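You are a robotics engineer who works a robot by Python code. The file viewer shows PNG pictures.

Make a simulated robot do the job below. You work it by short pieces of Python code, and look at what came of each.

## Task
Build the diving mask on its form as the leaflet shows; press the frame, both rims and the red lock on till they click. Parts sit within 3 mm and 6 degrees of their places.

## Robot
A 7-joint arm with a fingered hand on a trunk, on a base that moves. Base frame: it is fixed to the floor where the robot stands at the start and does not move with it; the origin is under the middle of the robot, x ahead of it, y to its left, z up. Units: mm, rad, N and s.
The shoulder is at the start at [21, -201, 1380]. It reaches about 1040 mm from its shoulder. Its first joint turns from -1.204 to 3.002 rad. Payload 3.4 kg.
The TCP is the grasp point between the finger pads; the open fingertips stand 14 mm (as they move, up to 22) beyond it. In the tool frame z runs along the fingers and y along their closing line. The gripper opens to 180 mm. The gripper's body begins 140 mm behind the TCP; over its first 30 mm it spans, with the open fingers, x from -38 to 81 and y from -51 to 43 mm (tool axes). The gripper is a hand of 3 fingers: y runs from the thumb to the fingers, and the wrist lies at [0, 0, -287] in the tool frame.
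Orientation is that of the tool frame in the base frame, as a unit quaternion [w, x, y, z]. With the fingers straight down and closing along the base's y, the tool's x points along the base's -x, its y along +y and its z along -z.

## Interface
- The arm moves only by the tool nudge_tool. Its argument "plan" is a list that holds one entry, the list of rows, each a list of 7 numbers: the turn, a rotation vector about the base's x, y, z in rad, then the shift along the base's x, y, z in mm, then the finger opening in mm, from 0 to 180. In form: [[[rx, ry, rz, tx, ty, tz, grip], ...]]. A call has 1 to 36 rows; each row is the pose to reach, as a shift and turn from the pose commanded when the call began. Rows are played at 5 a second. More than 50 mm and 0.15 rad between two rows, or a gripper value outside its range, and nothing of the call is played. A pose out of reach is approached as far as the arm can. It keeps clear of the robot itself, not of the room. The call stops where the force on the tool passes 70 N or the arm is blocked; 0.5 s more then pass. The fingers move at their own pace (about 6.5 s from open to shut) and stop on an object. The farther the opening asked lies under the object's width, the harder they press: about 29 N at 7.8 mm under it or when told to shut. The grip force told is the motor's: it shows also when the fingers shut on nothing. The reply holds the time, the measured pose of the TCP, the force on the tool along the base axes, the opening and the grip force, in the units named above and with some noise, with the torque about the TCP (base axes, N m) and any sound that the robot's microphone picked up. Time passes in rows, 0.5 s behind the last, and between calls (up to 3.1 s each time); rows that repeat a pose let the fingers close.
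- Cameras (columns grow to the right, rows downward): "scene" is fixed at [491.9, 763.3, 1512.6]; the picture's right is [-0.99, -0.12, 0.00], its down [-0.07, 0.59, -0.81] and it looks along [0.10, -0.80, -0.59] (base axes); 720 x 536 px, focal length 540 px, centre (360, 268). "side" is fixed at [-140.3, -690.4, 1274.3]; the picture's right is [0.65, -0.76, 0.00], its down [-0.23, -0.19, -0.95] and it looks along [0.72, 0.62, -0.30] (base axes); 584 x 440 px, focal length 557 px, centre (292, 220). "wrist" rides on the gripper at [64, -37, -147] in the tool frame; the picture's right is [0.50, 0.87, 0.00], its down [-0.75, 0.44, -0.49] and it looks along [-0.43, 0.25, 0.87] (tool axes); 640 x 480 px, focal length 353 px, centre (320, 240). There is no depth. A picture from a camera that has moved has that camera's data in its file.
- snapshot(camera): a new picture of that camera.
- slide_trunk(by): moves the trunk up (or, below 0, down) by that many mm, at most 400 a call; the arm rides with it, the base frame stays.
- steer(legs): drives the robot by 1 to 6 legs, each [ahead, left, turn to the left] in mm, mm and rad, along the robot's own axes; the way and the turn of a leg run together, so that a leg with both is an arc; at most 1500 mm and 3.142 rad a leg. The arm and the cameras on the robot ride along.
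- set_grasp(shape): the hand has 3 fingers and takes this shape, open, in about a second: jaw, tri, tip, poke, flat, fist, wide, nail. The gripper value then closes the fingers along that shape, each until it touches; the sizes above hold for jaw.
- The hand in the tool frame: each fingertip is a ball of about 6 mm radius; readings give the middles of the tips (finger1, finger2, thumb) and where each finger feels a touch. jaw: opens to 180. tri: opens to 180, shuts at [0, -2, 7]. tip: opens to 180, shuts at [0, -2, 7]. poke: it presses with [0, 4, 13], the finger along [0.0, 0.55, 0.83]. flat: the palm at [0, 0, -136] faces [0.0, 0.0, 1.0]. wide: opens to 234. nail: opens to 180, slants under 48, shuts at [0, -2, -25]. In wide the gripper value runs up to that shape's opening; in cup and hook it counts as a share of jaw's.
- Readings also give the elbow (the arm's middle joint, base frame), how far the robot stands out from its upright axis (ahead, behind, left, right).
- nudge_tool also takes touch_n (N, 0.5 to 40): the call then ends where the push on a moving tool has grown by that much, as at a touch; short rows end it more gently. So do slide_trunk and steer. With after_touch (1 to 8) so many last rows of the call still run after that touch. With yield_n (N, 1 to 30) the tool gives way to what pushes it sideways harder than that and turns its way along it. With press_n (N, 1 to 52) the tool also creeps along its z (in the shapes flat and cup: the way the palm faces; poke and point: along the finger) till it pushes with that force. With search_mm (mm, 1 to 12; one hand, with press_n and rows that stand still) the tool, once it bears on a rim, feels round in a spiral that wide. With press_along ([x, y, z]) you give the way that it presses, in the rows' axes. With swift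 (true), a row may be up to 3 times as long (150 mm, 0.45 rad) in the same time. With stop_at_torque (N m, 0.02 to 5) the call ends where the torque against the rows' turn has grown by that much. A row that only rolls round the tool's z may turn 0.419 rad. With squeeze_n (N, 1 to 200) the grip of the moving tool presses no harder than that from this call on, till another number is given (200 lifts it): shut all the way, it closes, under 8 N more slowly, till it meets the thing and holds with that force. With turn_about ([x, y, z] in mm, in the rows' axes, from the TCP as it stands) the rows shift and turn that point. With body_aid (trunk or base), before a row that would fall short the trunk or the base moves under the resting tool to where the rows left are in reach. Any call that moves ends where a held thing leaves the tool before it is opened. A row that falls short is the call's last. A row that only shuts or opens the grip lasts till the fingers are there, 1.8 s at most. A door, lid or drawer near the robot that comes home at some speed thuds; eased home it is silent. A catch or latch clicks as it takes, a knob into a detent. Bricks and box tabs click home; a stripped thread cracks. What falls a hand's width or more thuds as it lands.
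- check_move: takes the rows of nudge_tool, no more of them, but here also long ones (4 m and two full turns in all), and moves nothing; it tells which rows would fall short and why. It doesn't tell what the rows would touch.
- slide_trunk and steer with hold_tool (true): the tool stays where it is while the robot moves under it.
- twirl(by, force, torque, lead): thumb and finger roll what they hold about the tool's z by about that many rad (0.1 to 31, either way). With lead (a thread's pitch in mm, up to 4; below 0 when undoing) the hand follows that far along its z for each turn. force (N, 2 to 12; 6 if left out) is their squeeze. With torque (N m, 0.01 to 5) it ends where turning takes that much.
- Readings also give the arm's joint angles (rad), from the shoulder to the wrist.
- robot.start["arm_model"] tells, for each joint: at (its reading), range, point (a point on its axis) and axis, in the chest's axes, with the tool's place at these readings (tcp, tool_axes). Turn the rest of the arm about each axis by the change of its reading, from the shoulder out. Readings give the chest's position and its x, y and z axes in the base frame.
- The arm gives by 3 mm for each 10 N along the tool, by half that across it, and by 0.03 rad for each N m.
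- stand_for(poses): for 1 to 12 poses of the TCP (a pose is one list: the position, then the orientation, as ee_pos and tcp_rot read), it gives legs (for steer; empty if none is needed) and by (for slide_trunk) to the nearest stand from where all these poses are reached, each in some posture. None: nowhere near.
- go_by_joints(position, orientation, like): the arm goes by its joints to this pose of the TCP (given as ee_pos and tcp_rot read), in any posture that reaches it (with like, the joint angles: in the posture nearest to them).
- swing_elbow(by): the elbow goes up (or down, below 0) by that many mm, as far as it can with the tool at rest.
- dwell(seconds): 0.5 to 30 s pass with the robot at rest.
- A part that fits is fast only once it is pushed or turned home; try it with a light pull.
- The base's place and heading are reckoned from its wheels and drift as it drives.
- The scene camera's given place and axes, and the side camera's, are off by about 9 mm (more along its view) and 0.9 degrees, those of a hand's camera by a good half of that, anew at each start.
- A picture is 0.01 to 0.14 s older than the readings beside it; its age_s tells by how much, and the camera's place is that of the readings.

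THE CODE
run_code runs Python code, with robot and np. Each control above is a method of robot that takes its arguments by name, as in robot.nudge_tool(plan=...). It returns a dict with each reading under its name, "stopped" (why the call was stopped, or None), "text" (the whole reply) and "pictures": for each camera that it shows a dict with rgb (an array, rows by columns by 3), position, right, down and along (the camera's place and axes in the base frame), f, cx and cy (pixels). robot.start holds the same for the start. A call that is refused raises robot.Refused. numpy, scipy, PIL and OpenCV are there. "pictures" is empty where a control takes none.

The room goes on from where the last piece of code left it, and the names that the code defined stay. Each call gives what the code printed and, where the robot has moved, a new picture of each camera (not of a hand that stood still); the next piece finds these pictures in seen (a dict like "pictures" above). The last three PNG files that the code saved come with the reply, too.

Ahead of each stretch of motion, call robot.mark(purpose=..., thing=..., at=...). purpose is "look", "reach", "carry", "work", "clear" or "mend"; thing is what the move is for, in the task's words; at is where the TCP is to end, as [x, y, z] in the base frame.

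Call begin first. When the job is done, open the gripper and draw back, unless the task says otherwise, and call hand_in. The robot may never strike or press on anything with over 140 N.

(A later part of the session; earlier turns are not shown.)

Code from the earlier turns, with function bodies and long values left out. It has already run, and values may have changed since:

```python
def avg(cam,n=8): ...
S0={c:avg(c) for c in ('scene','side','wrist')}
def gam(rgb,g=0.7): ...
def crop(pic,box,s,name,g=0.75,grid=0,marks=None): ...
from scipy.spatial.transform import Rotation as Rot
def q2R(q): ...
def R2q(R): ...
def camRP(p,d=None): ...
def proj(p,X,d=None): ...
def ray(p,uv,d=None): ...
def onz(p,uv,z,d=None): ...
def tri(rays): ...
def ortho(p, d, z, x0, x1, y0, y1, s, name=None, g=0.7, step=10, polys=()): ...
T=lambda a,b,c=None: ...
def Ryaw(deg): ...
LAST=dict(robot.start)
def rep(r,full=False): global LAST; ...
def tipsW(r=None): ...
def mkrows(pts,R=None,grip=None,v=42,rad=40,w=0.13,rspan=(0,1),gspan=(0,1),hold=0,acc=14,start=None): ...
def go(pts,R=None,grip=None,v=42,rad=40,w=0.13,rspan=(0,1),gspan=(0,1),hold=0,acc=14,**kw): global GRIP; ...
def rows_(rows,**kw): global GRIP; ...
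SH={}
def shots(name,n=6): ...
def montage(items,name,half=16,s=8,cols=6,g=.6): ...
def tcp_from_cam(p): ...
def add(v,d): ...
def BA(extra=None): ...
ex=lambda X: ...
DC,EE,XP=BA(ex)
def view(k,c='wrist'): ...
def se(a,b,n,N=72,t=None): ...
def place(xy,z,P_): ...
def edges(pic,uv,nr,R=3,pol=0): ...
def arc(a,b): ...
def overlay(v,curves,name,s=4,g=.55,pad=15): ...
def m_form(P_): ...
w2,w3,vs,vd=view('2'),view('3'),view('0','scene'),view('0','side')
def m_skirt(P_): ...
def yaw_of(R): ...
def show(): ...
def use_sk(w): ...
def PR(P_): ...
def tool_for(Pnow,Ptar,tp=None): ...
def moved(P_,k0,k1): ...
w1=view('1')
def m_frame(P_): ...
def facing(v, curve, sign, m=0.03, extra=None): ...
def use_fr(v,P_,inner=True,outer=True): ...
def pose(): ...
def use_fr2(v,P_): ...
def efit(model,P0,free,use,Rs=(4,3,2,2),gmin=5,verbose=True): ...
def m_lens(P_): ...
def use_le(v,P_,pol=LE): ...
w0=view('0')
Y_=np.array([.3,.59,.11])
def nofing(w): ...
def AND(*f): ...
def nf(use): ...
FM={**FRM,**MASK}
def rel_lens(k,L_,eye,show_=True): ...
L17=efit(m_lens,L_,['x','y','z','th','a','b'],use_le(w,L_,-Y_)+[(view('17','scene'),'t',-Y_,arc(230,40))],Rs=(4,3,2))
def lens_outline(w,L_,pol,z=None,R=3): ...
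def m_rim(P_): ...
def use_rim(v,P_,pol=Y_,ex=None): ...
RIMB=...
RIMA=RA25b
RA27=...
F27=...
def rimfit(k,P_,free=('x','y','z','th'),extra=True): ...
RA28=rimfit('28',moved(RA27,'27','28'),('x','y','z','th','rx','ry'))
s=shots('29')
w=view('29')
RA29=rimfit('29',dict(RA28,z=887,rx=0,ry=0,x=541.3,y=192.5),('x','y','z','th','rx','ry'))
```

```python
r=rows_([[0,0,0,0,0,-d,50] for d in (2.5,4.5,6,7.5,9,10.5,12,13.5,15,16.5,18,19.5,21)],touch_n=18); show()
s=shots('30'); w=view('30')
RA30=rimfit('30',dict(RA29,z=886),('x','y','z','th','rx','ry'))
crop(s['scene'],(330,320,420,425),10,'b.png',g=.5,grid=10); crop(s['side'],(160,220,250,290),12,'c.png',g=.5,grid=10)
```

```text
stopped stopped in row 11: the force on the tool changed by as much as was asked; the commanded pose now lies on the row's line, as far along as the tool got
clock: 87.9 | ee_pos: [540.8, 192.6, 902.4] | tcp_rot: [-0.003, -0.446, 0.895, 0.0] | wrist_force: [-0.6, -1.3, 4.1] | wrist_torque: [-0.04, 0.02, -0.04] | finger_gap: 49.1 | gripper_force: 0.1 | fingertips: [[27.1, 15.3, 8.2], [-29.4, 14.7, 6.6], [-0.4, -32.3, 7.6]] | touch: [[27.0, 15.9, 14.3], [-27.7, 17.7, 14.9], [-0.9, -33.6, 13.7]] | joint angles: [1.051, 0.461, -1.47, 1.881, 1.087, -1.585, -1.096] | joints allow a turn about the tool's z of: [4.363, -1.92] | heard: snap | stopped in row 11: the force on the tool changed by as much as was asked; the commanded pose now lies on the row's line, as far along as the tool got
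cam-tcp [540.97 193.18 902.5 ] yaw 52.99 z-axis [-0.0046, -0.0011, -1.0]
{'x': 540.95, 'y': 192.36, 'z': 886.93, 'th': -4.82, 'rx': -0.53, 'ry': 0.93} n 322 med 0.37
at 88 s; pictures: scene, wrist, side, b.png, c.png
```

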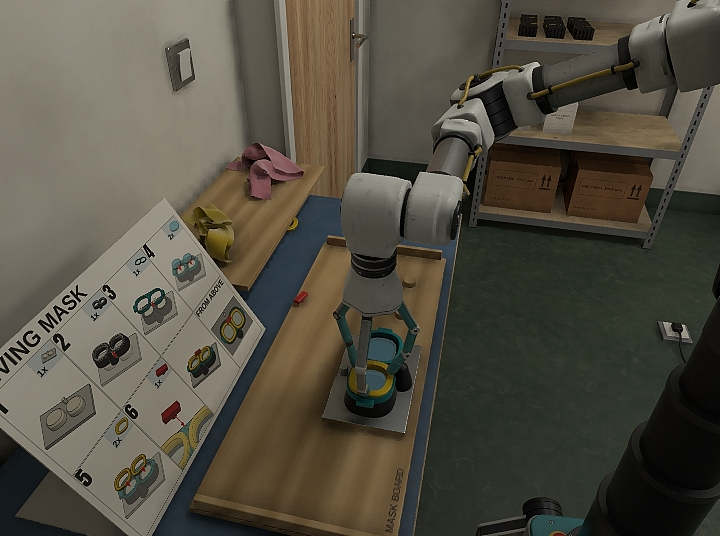

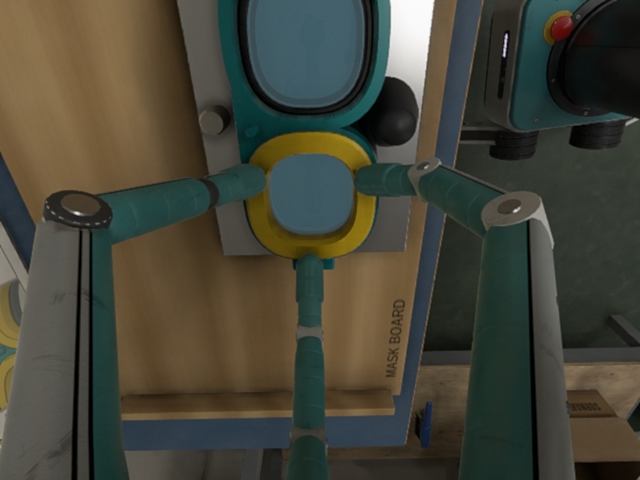

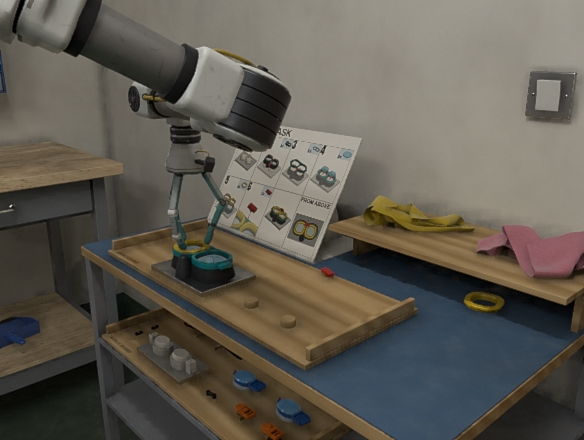

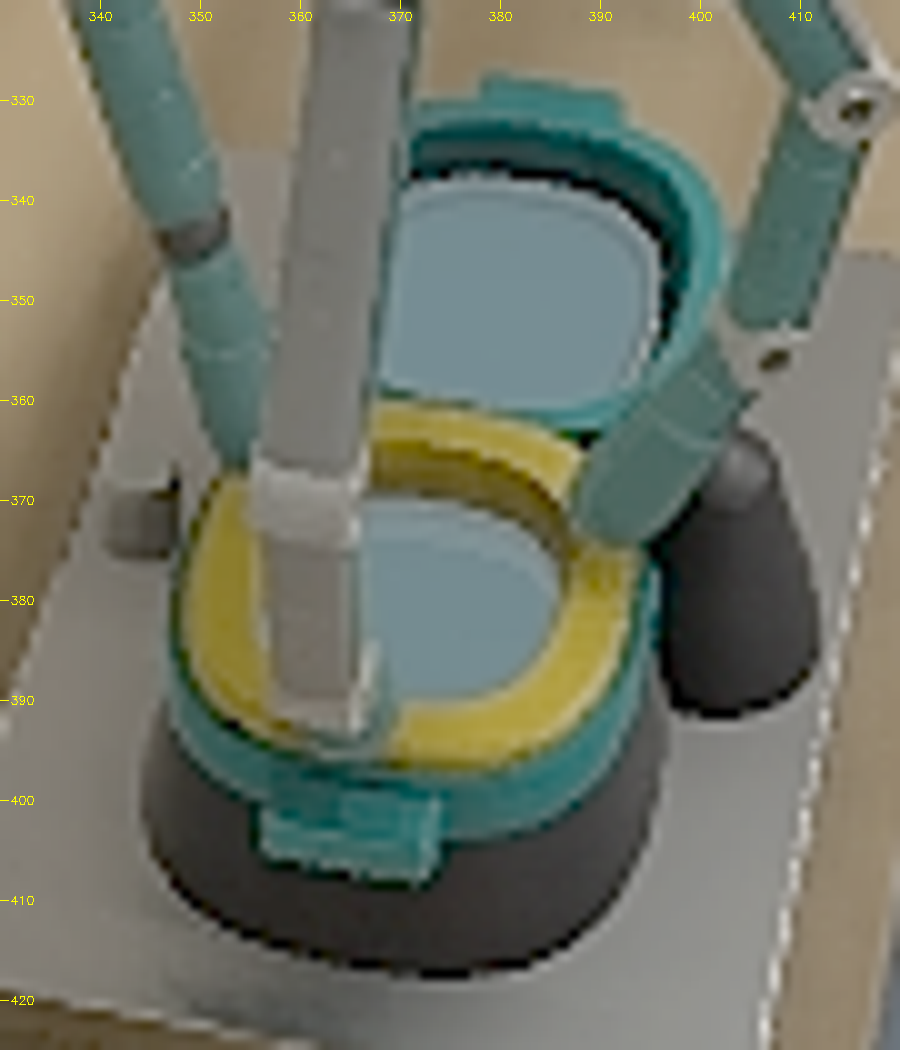

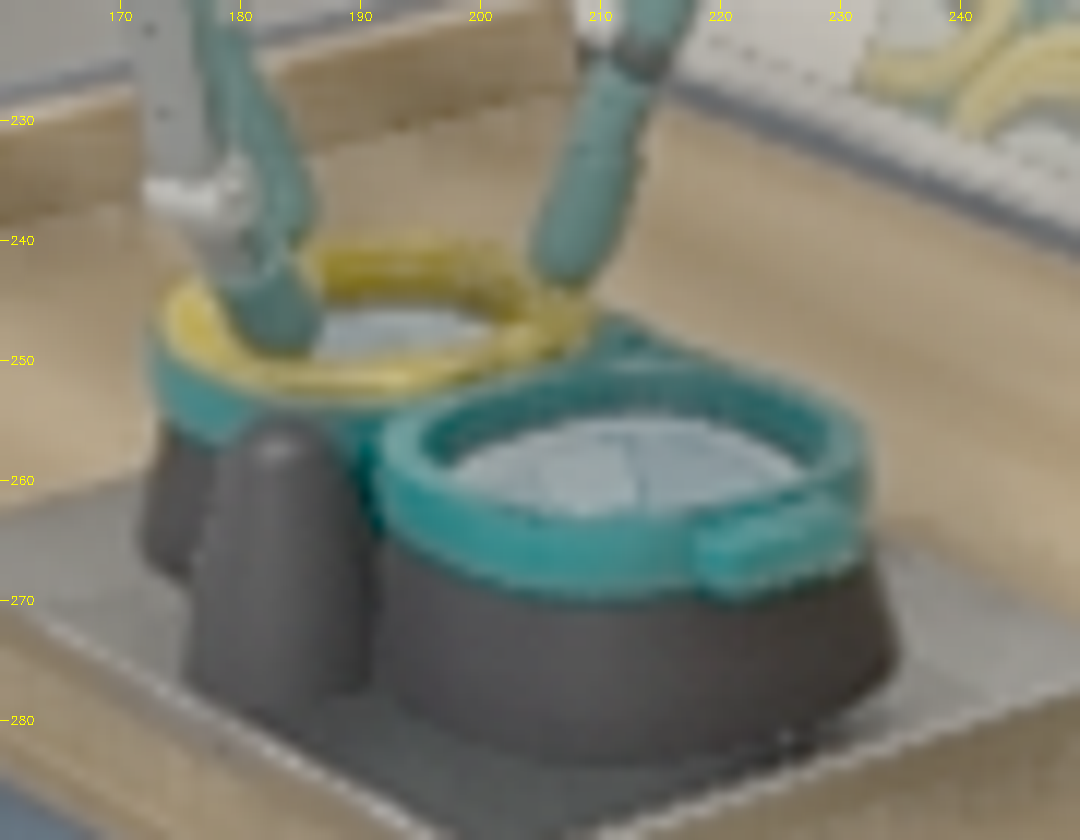

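```python
def TR(**k):
    vv={'sc':vs,'sd':vd,'w0':w0,'w1':w1}; rs=[ray(vv[a][0],uv,vv[a][1]) for a,uv in k.items()]; X=tri(rs); return X,[round(float(np.linalg.norm(np.cross(X-c,v))),1) for c,v in rs]
p0_,R0_=tcp_from_cam(S0['wrist'])
for n,a,b in (('base',(506,2),(527,19)),('k1',(522,35.3),(471,99)),('k2',(524.3,60),(448.5,161.5)),('tip',(522.8,78.3),(439.5,205.5)),('k1b',(459,33),(530.5,93)),('k2b',(450,57.3),(521.5,140))):
    X,e=TR(sc=a,sd=b); q=R0_.T@(X-p0_-camRP(S0['wrist'])[0]@EE['w0'][3:]); print(n,q,np.hypot(*q[:2]),e)
crop(SH['1']['wrist'],(60,240,400,460),4,'a.png',grid=10)
crop(S0['scene'],(170,130,330,300),7,'b.png',grid=10)
crop(S0['side'],(314,180,584,340),5,'c.png',grid=10)
```

```text
base [  26.48   14.79 -138.57] 30.327967893465935 [0.4, 0.4]
k1 [ 67.98  35.91 -78.65] 76.8839000705887 [0.3, 0.3]
k2 [ 80.84  44.05 -30.05] 92.06108759093443 [0.6, 0.6]
tip [83.85 47.64  7.3 ] 96.4341891296582 [0.2, 0.2]
k1b [-65.19  36.04 -77.31] 74.49199453842057 [1.8, 1.8]
k2b [-79.47  44.22 -29.05] 90.9415737135243 [1.0, 1.0]
at 88 s; pictures: a.png, b.png, c.png
```

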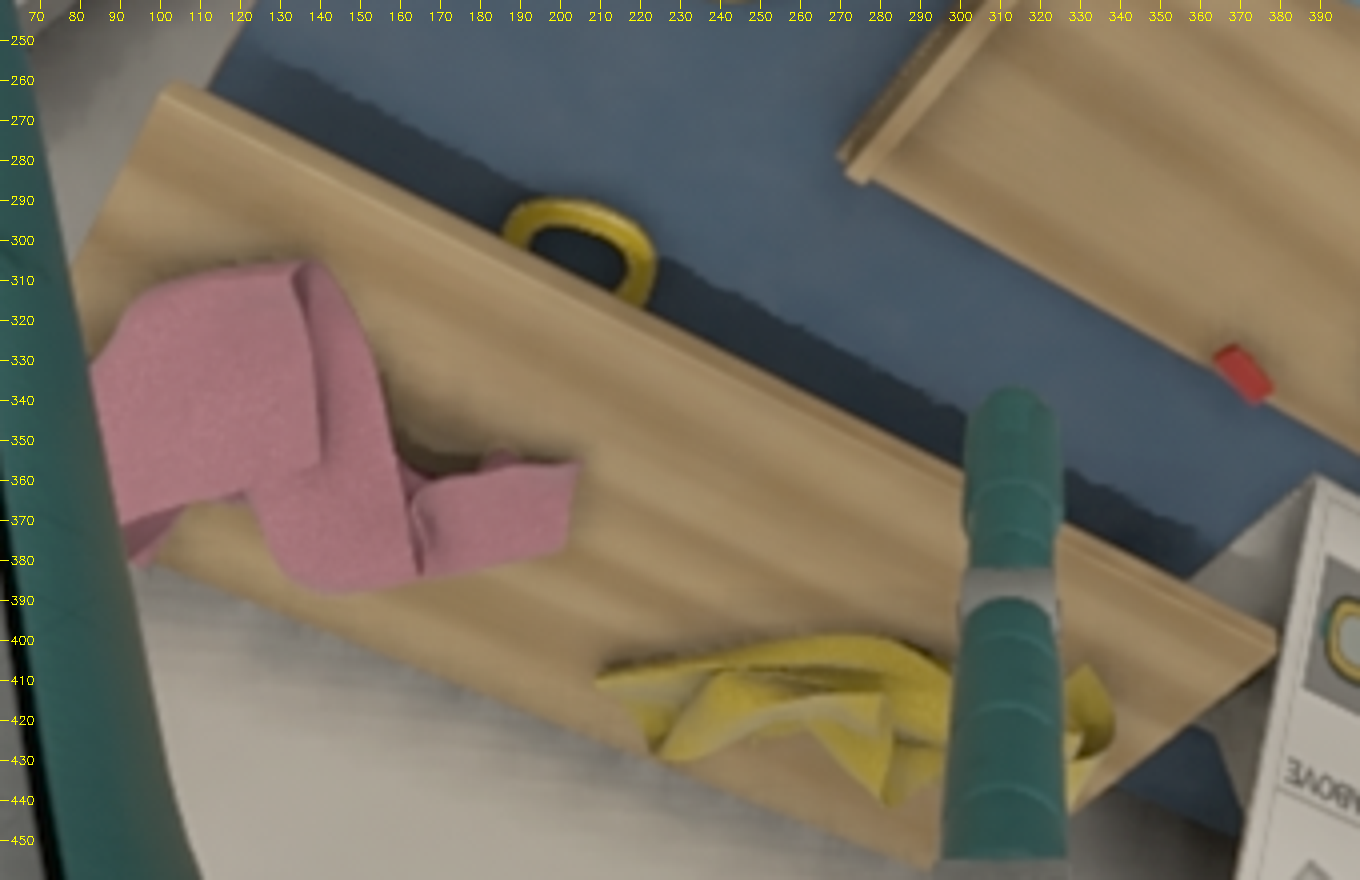

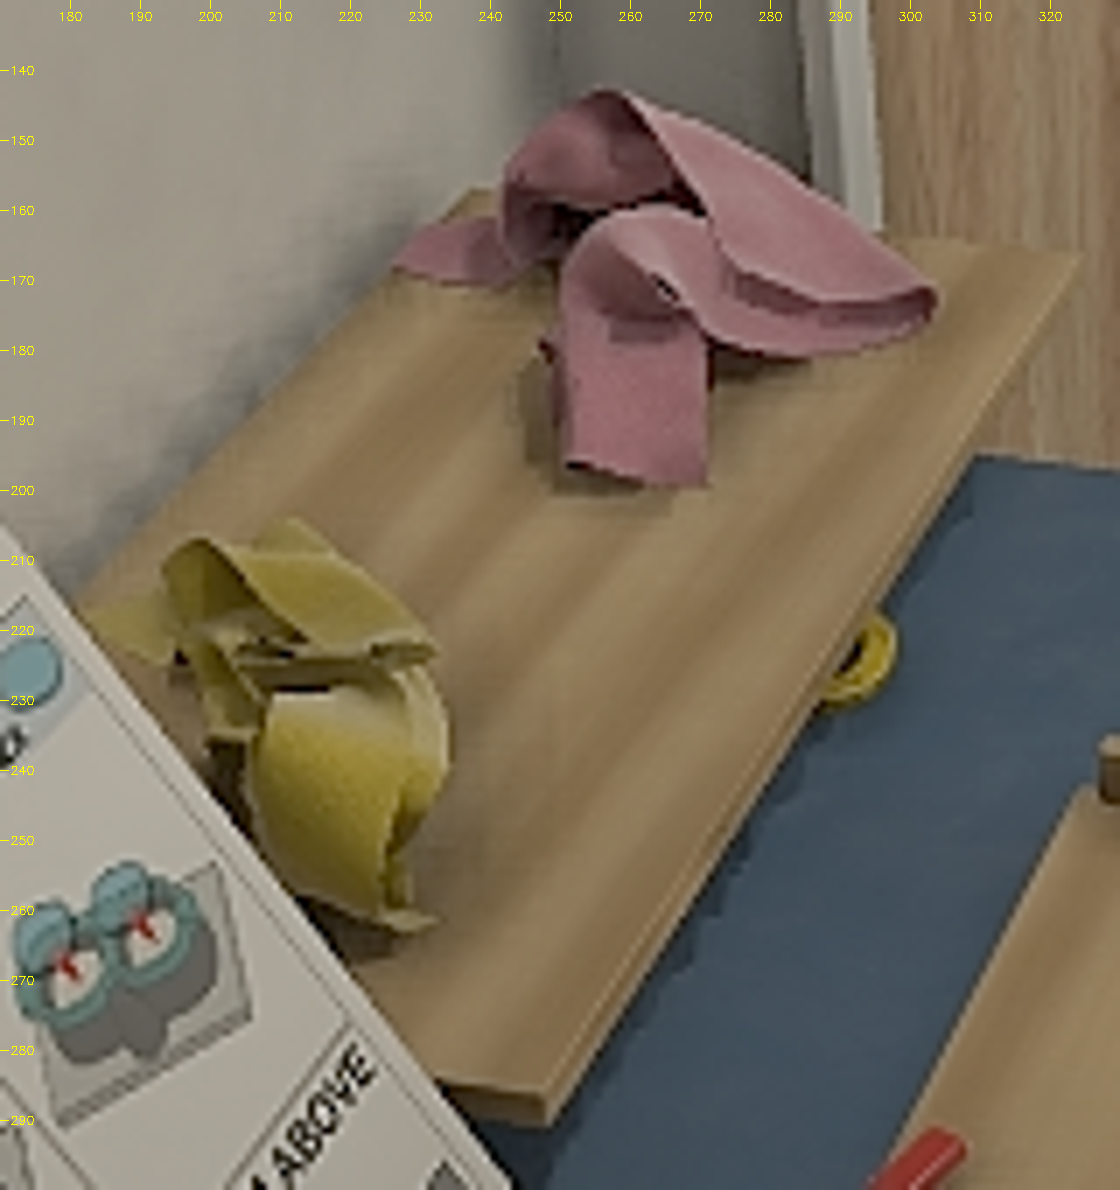

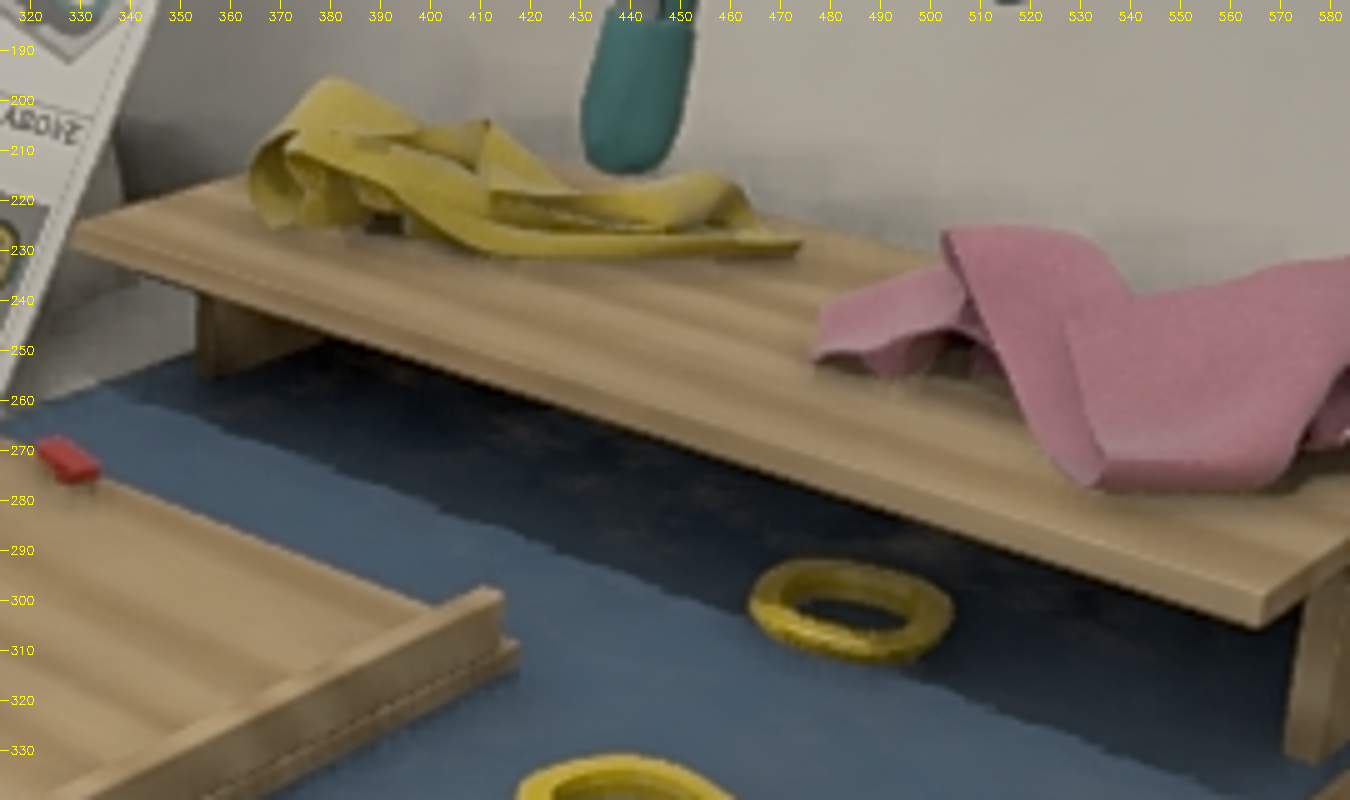

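```python
A_,e=TR(sc=(324.3,166.2),sd=(567,298.3),w1=(100.3,263.2)); print('A',A_,e)
B_,e=TR(sc=(247.5,286.2),sd=(328,225.8),w1=(379.3,402.8)); print('B',B_,e)
print('Alow',TR(sd=(566.3,305.6),w1=(103,260.3)),'Blow',TR(sc=(248.3,291),w1=(379,398.7)))
for n,k in (('pink tipA',dict(sc=(271,199.3),sd=(476.5,252),w1=(205.5,355.6))),('pink tipB',dict(sc=(251,196),sd=(479,241),w1=(201.5,377))),('pink front',dict(sc=(303.5,172),sd=(534,274),w1=(135,306))),('pink top1',dict(sc=(262,160),sd=(505,226),w1=(160,385))),('pink top2',dict(sc=(257,143),sd=(575,232),w1=(110,366))),('yel',dict(sc=(234,237),sd=(410,228),w1=(280,400))),('yel2',dict(sc=(211,204),sd=(474,228.5),w1=(208.5,411)))): print(n,*TR(**k))
ey=(B_-A_)*[1,1,0]; ey/=np.linalg.norm(ey); en=np.array([ey[1],-ey[0],0]); print(en,np.degrees(np.arctan2(en[1],en[0])))
O_=A_*[1,1,0]; SR=np.array([en,ey,[0,0,1]]).T
toS=lambda X:(np.array(X)-O_)@SR
cB=np.array([RIMB['x'],RIMB['y'],829.7]); print('rimB in shelf frame',toS(cB),'rail2',toS(XP['rail2']),'rail1',toS(XP['rail1']),'lock',toS(XP['lock']))
w=view('25'); RB2=efit(m_rim,dict(RIMA,x=808.7,y=-324.3,th=-78.4),['x','y','th'],use_rim(w,dict(RIMA,x=808.7,y=-324.3,th=-78.4),Y_,lambda t,uv:uv[:,0]>100)+use_rim(vd,dict(RIMA,x=808.7,y=-324.3,th=-78.4),Y_),Rs=(4,3,2))
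```

```text
A [ 730.27 -480.12  907.28] [0.5, 0.2, 0.7]
B [784.36  24.04 906.94] [1.2, 2.1, 1.1]
Alow (array([ 733.7 , -480.76,  894.53]), [0.9, 0.9]) Blow (array([784.45,  25.14, 898.71]), [0.8, 0.8])
pink tipA [ 822.61 -291.99  910.65] [1.6, 2.2, 1.7]
pink tipB [ 863.35 -280.1   920.13] [1.2, 0.8, 0.8]
pink front [ 770.07 -416.33  918.47] [1.8, 1.0, 0.8]
pink top1 [ 843.36 -336.49  973.58] [10.9, 7.9, 3.0]
pink top2 [ 879.13 -428.45  966.17] [17.4, 12.8, 26.0]
yel [ 860.51 -133.13  911.24] [4.5, 3.6, 3.4]
yel2 [ 942.09 -236.31  918.13] [1.2, 2.3, 1.1]
[ 0.99 -0.11  0.  ] -6.123657980495732
rimB in shelf frame [ 61.41 163.27 829.7 ] rail2 [-70.28 225.45 851.47] rail1 [-328.63  225.07  851.44] lock [-74.04 435.9  840.63]
{'x': 808.0, 'y': -324.55, 'z': 829.73, 'th': -84.19} n 169 med 0.34
at 88 s; pictures: none, as the robot has not moved
```

```python
def handpts(p,R,g):
    r=g/2+6; k1=np.interp(r,[12,40,96],[50,58,76]); k2=np.interp(r,[12,40,96],[30,52,91.5]); ch=np.array([[27,-143],[k1,np.interp(r,[12,96],[-66,-78])],[k2,-28],[r,7]]); P_=[];rad=[];lab=[]
    for j,e in enumerate(([.866,.5],[-.866,.5],[0,-1])):
        for i in range(3):
            for t in np.linspace(0,1,9):
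                q=ch[i]*(1-t)+ch[i+1]*t; P_.append([e[0]*q[0],e[1]*q[0],q[1]]); rad.append([10,9,7.5][i]); lab.append(f'f{j}l{i}')
    for z,rr in ((-160,47),(-190,42),(-230,40),(-287,70)): P_.append([0,0,z]); rad.append(rr); lab.append('body')
    P_.append([64,-37,-155]); rad.append(25); lab.append('cam')
    return p+np.array(P_)@R.T,np.array(rad),lab
BOX={'shelf':([0,0,895],[215,507,907]),'table':([-400,-50,700],[220,1000,818.2]),'board':([-340,225,818],[-59,880,830]),'rail':([-330,225,830],[-70,236,852]),
 'pink':([30,0,907],[215,180,975]),'pink2':([68,180,907],[130,216,935]),'yellow':([88,300,907],[215,470,965]),'yellow2':([150,260,907],[215,300,940]),'lock':([-85,418,830],[-62,454,846]),'mask':([-320,530,830],[-222,700,888])}
def clear(p,R,g,skip=()):
    X,rad,lab=handpts(p,R,g); Q=toS(X); out={}
    for n,(a,b) in BOX.items():
        if n in skip: continue
        d=np.linalg.norm(np.maximum(0,np.maximum(a-Q,Q-b)),axis=1)-rad; out[n]=(round(float(d.min()),1),lab[d.argmin()])
    d=np.where(Q[:,1]>500,-(Q[:,0]+32)*.866+(Q[:,2]-820)*.5-rad,999); out['leaflet']=(round(float(d.min()),1),lab[d.argmin()])
    return out
def pathclear(rows,start=None,skip=()):
    p0,R0=start or pose(); best={}
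    for i,x in enumerate(rows):
        for n,v in clear(p0+x[3:6],Rot.from_rotvec(x[:3]).as_matrix()@R0,x[6],skip).items():
            if n not in best or v[0]<best[n][0]: best[n]=v+(i,)
    return {k:v for k,v in best.items() if v[0]<60}
def Rhook(al,roll): return Rot.from_rotvec(en*np.radians(roll)).as_matrix()@Rot.from_rotvec(-ey*np.radians(al)).as_matrix()@Ryaw(83.9)
T1=np.array([82.7,48,6.8])
fromS=lambda q:O_+SR@np.array(q,float)
for al in (56,60,64):
    RH=Rhook(al,7)
    for q in ([46,163,838],[46,163,831],[-102,148,831]):
        p=fromS(q)-RH@T1; print(al,q,{k:v for k,v in clear(p,RH,180).items() if v[0]<30})
RH=Rhook(62,7); print(RH[:,2]); tcpH=lambda q:fromS(q)-RH@T1
p,R=pose(); pre=tcpH([-15,163,872]); print(pre,tcpH([46,163,838]))
wp=[p+[0,0,45],tcpH([-110,175,915]),pre]
rows=mkrows(wp,RH,180,v=32,acc=8,rad=40,rspan=(.1,.78),gspan=(.03,.8),hold=2); print(len(rows),pathclear(rows))
print(robot.check_move(plan=[rows])['text'])
rv=rows[-1][:3]
print(robot.check_move(plan=[rows[:-2]+[rv+list(tcpH(q)-p)+[180] for q in ([46,163,838],[46,163,828],[-102,148,830])]])['text'])
```

```text
56 [46, 163, 838] {'shelf': (-8.8, 'f1l1'), 'table': (12.1, 'f0l2'), 'pink2': (27.2, 'f2l2')}
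56 [46, 163, 831] {'shelf': (-3.4, 'f1l1'), 'table': (5.1, 'f0l2'), 'pink2': (21.0, 'f2l2')}
56 [-102, 148, 831] {'table': (5.1, 'f0l2'), 'board': (13.5, 'f1l2')}
60 [46, 163, 838] {'shelf': (-4.8, 'f1l1'), 'table': (12.1, 'f0l2')}
60 [46, 163, 831] {'shelf': (1.0, 'f1l1'), 'table': (5.1, 'f0l2'), 'pink2': (25.3, 'f2l2')}
60 [-102, 148, 831] {'table': (5.1, 'f0l2'), 'board': (13.6, 'f1l2')}
64 [46, 163, 838] {'shelf': (-0.6, 'f1l1'), 'table': (12.2, 'f0l2')}
64 [46, 163, 831] {'shelf': (5.5, 'f1l1'), 'table': (5.2, 'f0l2'), 'pink2': (29.4, 'f2l2')}
64 [-102, 148, 831] {'table': (5.2, 'f0l2'), 'board': (13.6, 'f1l2')}
[ 0.88 -0.04 -0.47]
[ 757.33 -242.1   927.29] [ 817.98 -248.6   893.29]
24 {'shelf': (7.6, 'f1l2', 21), 'table': (46.2, 'f0l2', 21), 'rail': (56.4, 'f0l2', 14), 'pink': (49.5, 'f0l2', 21), 'mask': (3.8, 'f2l2', 0)}
every row is in reach
fingertips at the last pose, as now bent (base frame): [[754.0, -267.0, 904.0], [759.0, -212.0, 912.0], [779.0, -248.0, 949.0]]
every row is in reach
fingertips at the last pose, as now bent (base frame): [[666.0, -273.0, 862.0], [671.0, -218.0, 870.0], [691.0, -254.0, 907.0]]
at 88 s; pictures: scene, wrist, side
```

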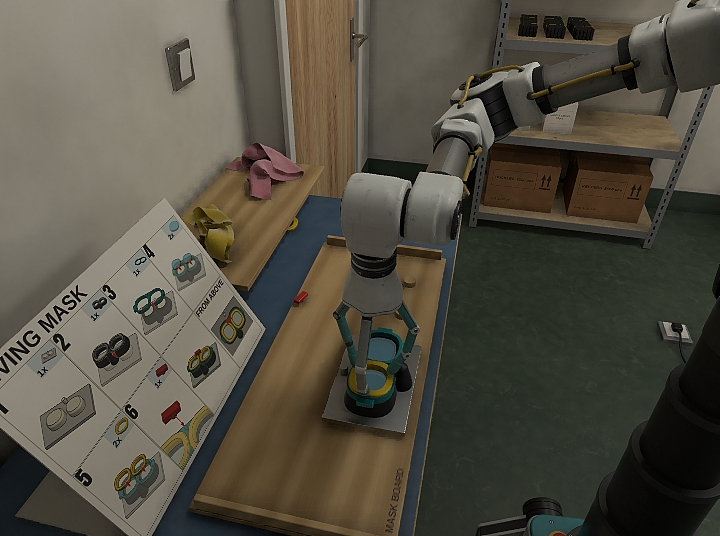

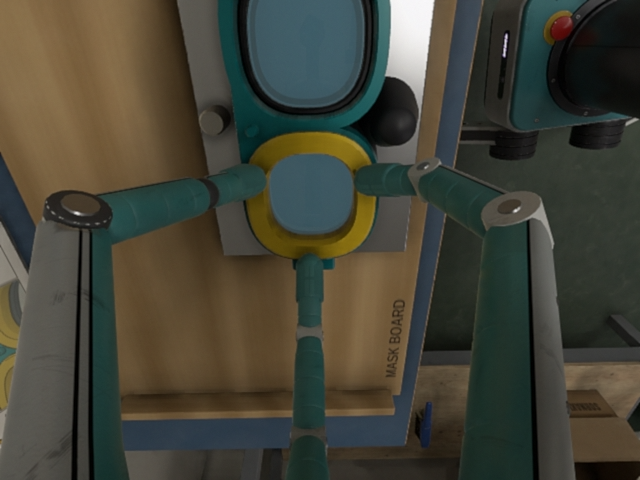

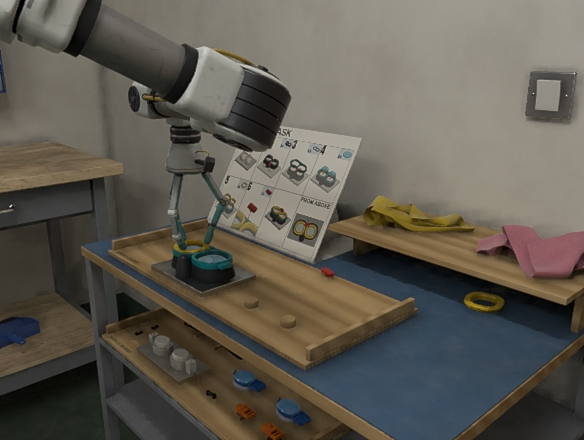

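```python
def Rhook(al,roll,az): return Rot.from_euler('z',az,degrees=True).as_matrix()@Rot.from_rotvec(en*np.radians(roll)).as_matrix()@Rot.from_rotvec(-ey*np.radians(al)).as_matrix()@Ryaw(83.9)
for al,roll,az in ((58,7,14),(62,7,14),(62,7,20),(62,6,16),(65,6,16)):
    RH=Rhook(al,roll,az)
    for q in ([46,163,838],[46,163,831],[-102,148,831]):
        p=fromS(q)-RH@T1; print((al,roll,az),q,{k:v for k,v in clear(p,RH,180).items() if v[0]<35})
RH=Rhook(63,7,16)
p,R=pose(); pre=tcpH([-5,163,862]); print(pre,tcpH([46,163,838]))
wp=[p+[0,0,45],tcpH([-110,170,905]),pre]
rows=mkrows(wp,RH,180,v=28,acc=7,rad=40,rspan=(.1,.76),gspan=(.03,.7),hold=2); print(len(rows),pathclear(rows))
lag=np.array(rows); lag[:,6]=np.minimum(lag[:,6],50+5*np.maximum(0,np.arange(len(rows))-3)); print(pathclear(lag.tolist()))
rv=rows[-1][:3]
print(robot.check_move(plan=[rows[:-2]+[rv+list(tcpH(q)-p)+[180] for q in ([46,163,838],[46,163,828],[-102,148,830])]])['text'])
```

```text
(58, 7, 14) [46, 163, 838] {'shelf': (6.4, 'f0l1'), 'table': (12.1, 'f0l2')}
(58, 7, 14) [46, 163, 831] {'shelf': (11.8, 'f0l1'), 'table': (5.1, 'f0l2'), 'pink2': (33.5, 'f2l2')}
(58, 7, 14) [-102, 148, 831] {'table': (5.1, 'f0l2'), 'board': (13.5, 'f1l2')}
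(62, 7, 14) [46, 163, 838] {'shelf': (11.4, 'f0l1'), 'table': (12.2, 'f0l2')}
(62, 7, 14) [46, 163, 831] {'shelf': (16.9, 'f0l1'), 'table': (5.2, 'f0l2')}
(62, 7, 14) [-102, 148, 831] {'table': (5.2, 'f0l2'), 'board': (13.6, 'f1l2')}
(62, 7, 20) [46, 163, 838] {'shelf': (10.8, 'f0l1'), 'table': (12.2, 'f0l2')}
(62, 7, 20) [46, 163, 831] {'shelf': (16.4, 'f0l1'), 'table': (5.2, 'f0l2')}
(62, 7, 20) [-102, 148, 831] {'table': (5.2, 'f0l2'), 'board': (13.6, 'f1l2')}
(62, 6, 16) [46, 163, 838] {'shelf': (11.5, 'f0l1'), 'table': (12.2, 'f0l2')}
(62, 6, 16) [46, 163, 831] {'shelf': (17.0, 'f0l1'), 'table': (5.2, 'f0l2')}
(62, 6, 16) [-102, 148, 831] {'table': (5.2, 'f0l2'), 'board': (10.7, 'f1l2')}
(65, 6, 16) [46, 163, 838] {'shelf': (15.2, 'f0l1'), 'table': (12.2, 'f0l2')}
(65, 6, 16) [46, 163, 831] {'shelf': (20.8, 'f0l1'), 'table': (5.2, 'f0l2')}
(65, 6, 16) [-102, 148, 831] {'table': (5.2, 'f0l2'), 'board': (10.7, 'f1l2')}
[ 745.04 -239.44  917.56] [ 795.75 -244.88  893.56]
27 {'shelf': (23.2, 'f0l2', 24), 'table': (36.2, 'f0l2', 24), 'board': (45.3, 'f1l2', 24), 'rail': (43.3, 'f0l2', 16), 'pink': (49.4, 'f0l2', 24), 'mask': (3.3, 'f2l2', 0)}
{'shelf': (17.1, 'f0l2', 23), 'table': (40.3, 'f0l2', 26), 'board': (48.5, 'f1l2', 26), 'rail': (53.0, 'f0l2', 20), 'pink': (44.2, 'f0l2', 24), 'mask': (3.3, 'f2l2', 0)}
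every row is in reach
fingertips at the last pose, as now bent (base frame): [[651.0, -269.0, 862.0], [641.0, -215.0, 871.0], [668.0, -244.0, 908.0]]
at 88 s; pictures: scene, wrist, side
```

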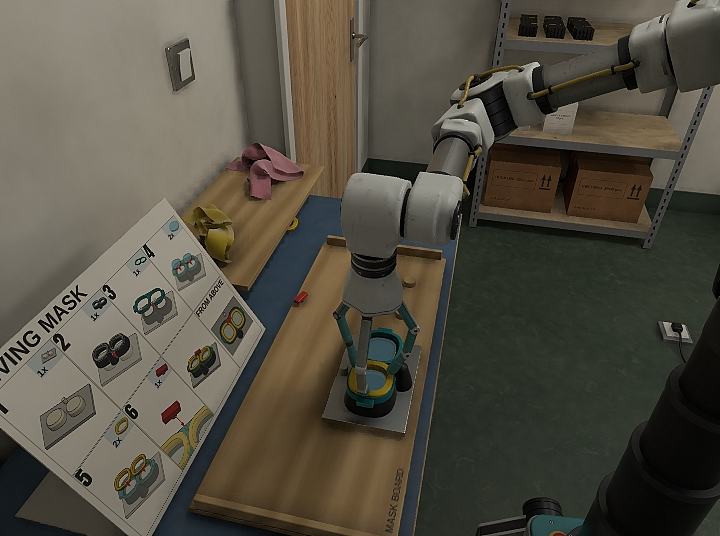

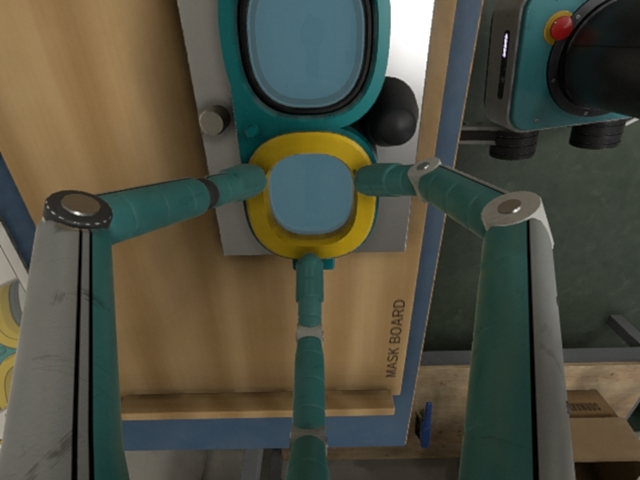

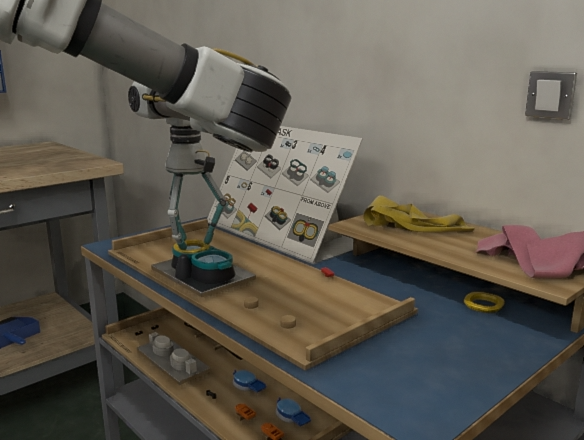

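```python
p,R=pose(); pre=tcpH([-22,163,866])
robot.mark(purpose='reach',thing='second rim',at=tcpH([46,163,833]).tolist())
r=go([p+[0,0,45],tcpH([-115,170,905]),pre],RH,180,v=28,acc=7,rad=40,rspan=(.1,.8),gspan=(.03,.7),hold=2)
print(r['elbow'],toS(tipsW()))
s=shots('31')
```

```text
rows 26 stopped None
clock: 93.4 | ee_pos: [728.5, -238.8, 919.1] | tcp_rot: [-0.434, 0.631, -0.572, 0.293] | wrist_force: [-0.9, 0.2, -0.6] | mean force: [0.19, -0.38, -0.41] | wrist_torque: [-0.03, 0.0, 0.03] | finger_gap: 180.0 | gripper_force: 0.1 | fingertips: [[83.8, 48.3, 8.0], [-84.4, 47.8, 7.7], [0.1, -97.6, 7.2]] | joint angles: [0.965, 1.218, -1.545, 1.318, -2.372, -0.147, 0.803] | joints allow a turn about the tool's z of: [2.443, -4.189]
[210.6, -344.5, 1284.3] [[ -20.22  161.47  862.2 ]
 [ -66.79  321.6   884.1 ]
 [  24.29  243.66 1002.05]]
at 93 s; pictures: scene, wrist, side
```

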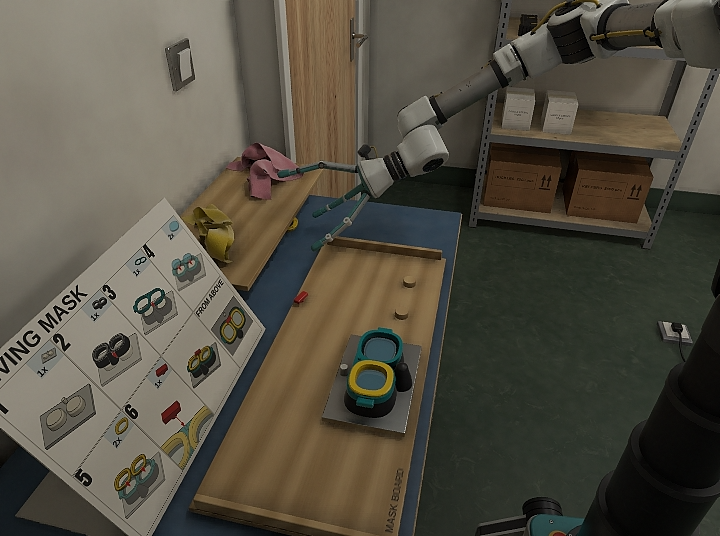

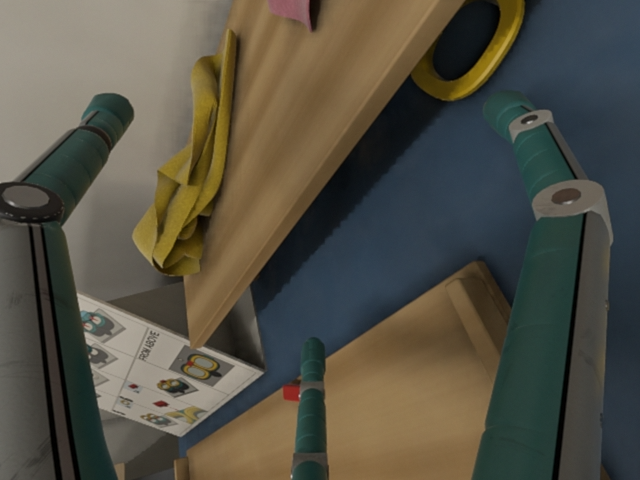

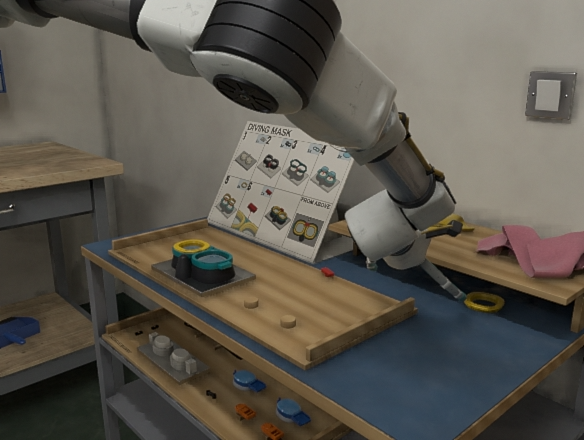

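```python
w=view('31')
RB31=efit(m_rim,dict(RB2,th=-80),['x','y','th'],use_rim(w,dict(RB2,th=-80),Y_),Rs=(5,3,2)); print(toS([RB31['x'],RB31['y'],829.7]))
def hook_tip():
    p,R=pose(); return toS(p+R@np.array(LAST['fingertips'][0]))
h=hook_tip(); p,R=pose(); print(h)
tg=p+SR@(np.array([47,163,840])-h)
print(robot.check_move(plan=[mkrows([tg],v=6,acc=3)])['text'])
r=go([tg],v=6,acc=3,touch_n=3); print(hook_tip()); show()
s=shots('32'); crop(s['wrist'],(400,0,640,220),4,'a.png',g=.55,grid=20); crop(s['side'],(420,230,560,340),8,'b.png',g=.55)
```

```text
{'x': 811.5, 'y': -324.18, 'z': 829.73, 'th': -81.38} n 81 med 0.45
[ 64.13 163.71 829.7 ]
[-20.28 161.57 862.09]
every row is in reach
fingertips at the last pose, as now bent (base frame): [[794.0, -323.0, 841.0], [765.0, -159.0, 862.0], [846.0, -246.0, 980.0]]
rows 14 stopped None
clock: 97.1 | ee_pos: [794.8, -243.4, 897.4] | tcp_rot: [-0.434, 0.631, -0.572, 0.293] | wrist_force: [-0.3, -0.6, -0.1] | wrist_torque: [0.0, -0.01, 0.0] | finger_gap: 180.0 | gripper_force: 0.1 | fingertips: [[83.8, 48.3, 8.0], [-84.4, 47.8, 7.7], [0.1, -97.6, 7.2]] | joint angles: [1.136, 1.014, -1.763, 1.026, -2.492, -0.234, 1.037] | joints allow a turn about the tool's z of: [2.269, -4.189]
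[ 46.27 163.59 839.7 ]
cam-tcp [ 794.81 -243.69  896.47] yaw 86.31 z-axis [0.8669, 0.2118, -0.4512]
at 97 s; pictures: scene, wrist, side, a.png, b.png
```

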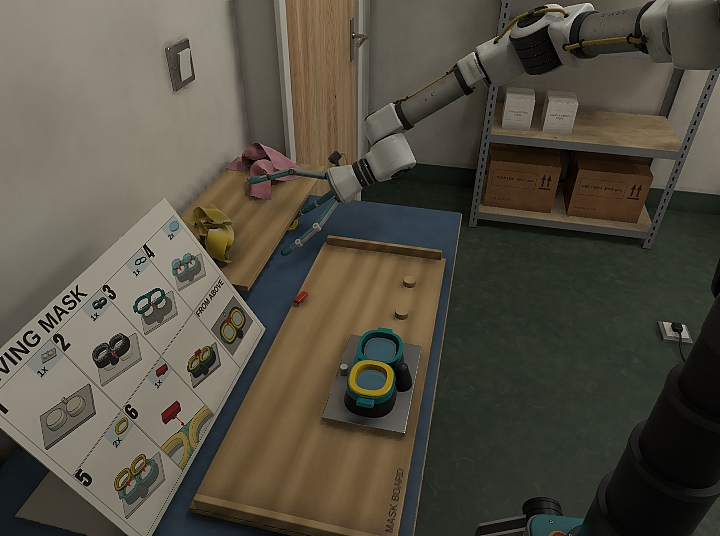

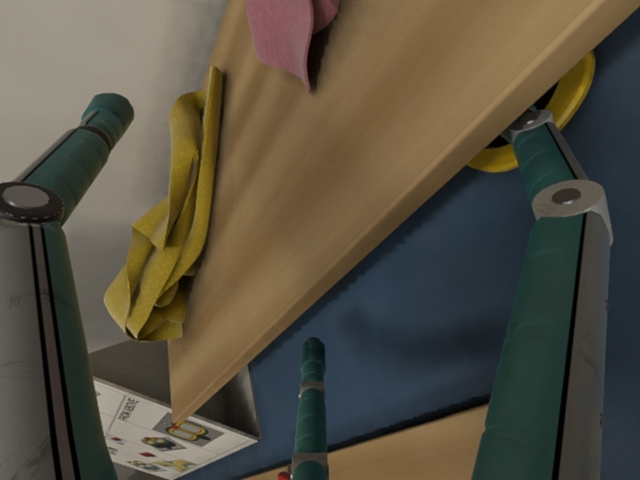

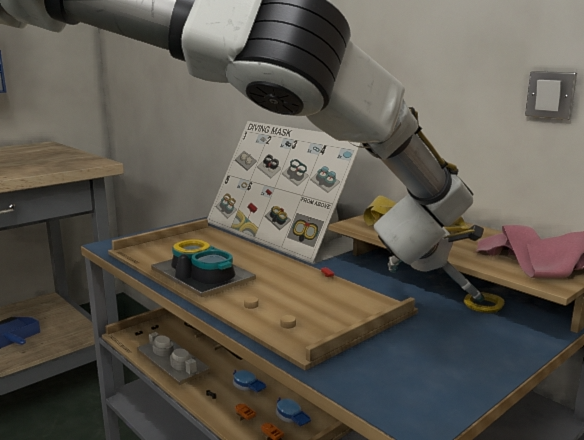

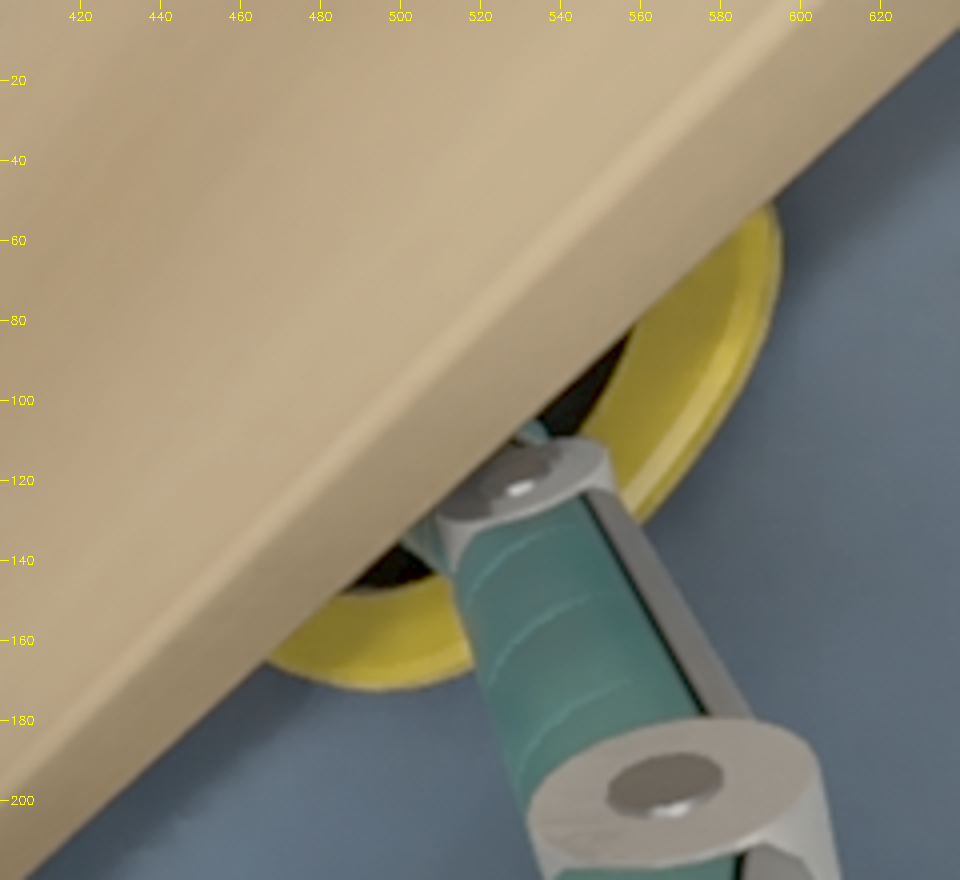

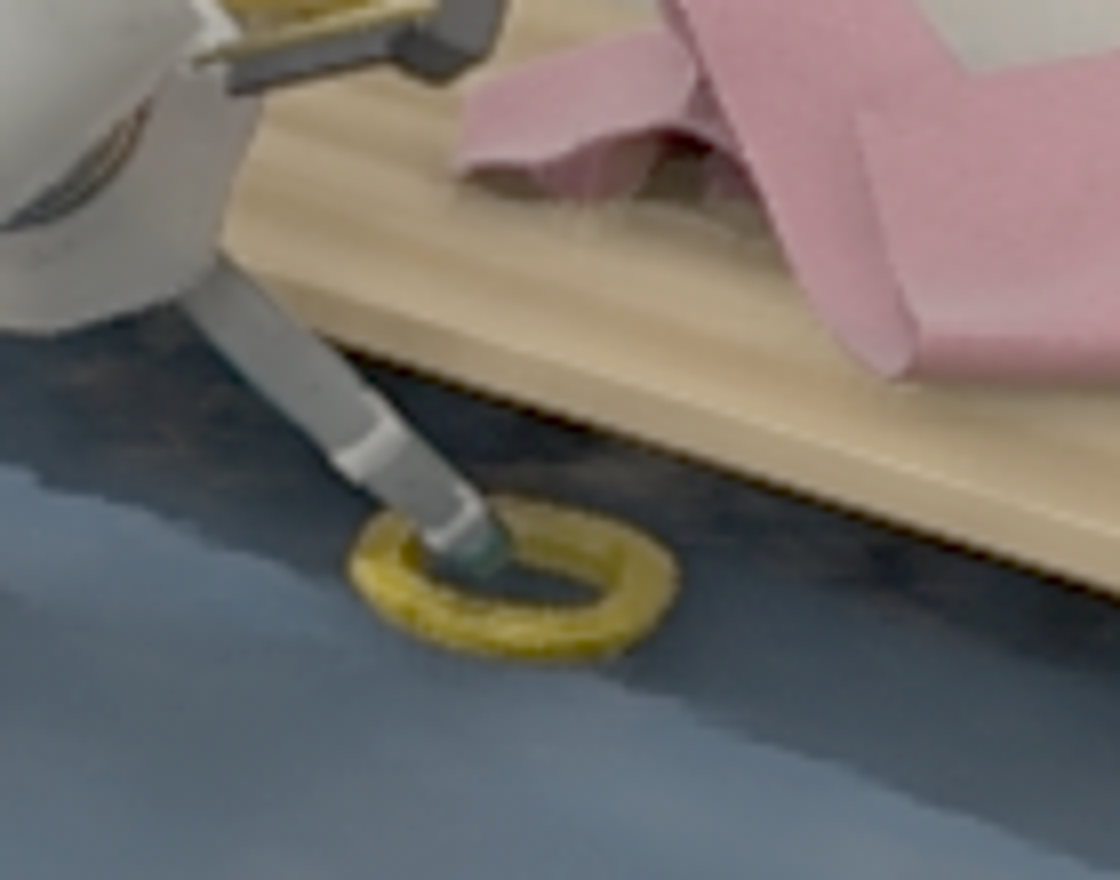

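```python
h=hook_tip(); p,R=pose()
r=go([p+SR@(np.array([56,163,828.5])-h)],v=3,acc=2,touch_n=2); print(hook_tip())
h=hook_tip(); p,R=pose(); tg=p+SR@(np.array([-96,140,828.5])-h)
rows=mkrows([tg],v=7,acc=2); print(len(rows),pathclear(rows)); print(robot.check_move(plan=[rows])['text'])
s=shots('33'); crop(s['side'],(420,230,560,340),8,'b.png',g=.55)
```

```text
rows 7 stopped None
clock: 99.2 | ee_pos: [805.5, -245.1, 886.7] | tcp_rot: [-0.434, 0.631, -0.572, 0.293] | wrist_force: [-0.4, -0.3, 0.0] | wrist_torque: [0.0, 0.0, 0.01] | finger_gap: 180.0 | gripper_force: 0.1 | fingertips: [[83.8, 48.3, 8.0], [-84.4, 47.8, 7.7], [0.1, -97.6, 7.2]] | joint angles: [1.131, 0.965, -1.78, 0.946, -2.506, -0.269, 1.068] | joints allow a turn about the tool's z of: [2.094, -4.189]
[ 57.01 163.26 829.29]
26 {'shelf': (12.6, 'f0l0', 0), 'table': (3.6, 'f0l2', 22), 'board': (12.6, 'f1l2', 22), 'rail': (36.1, 'f1l1', 25), 'pink': (33.0, 'f2l0', 0), 'pink2': (33.2, 'f2l2', 6), 'yellow': (47.0, 'f2l2', 0), 'yellow2': (52.0, 'f2l2', 0)}
every row is in reach
fingertips at the last pose, as now bent (base frame): [[649.0, -332.0, 829.0], [620.0, -168.0, 850.0], [701.0, -254.0, 968.0]]
at 99 s; pictures: scene, wrist, side, b.png
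```

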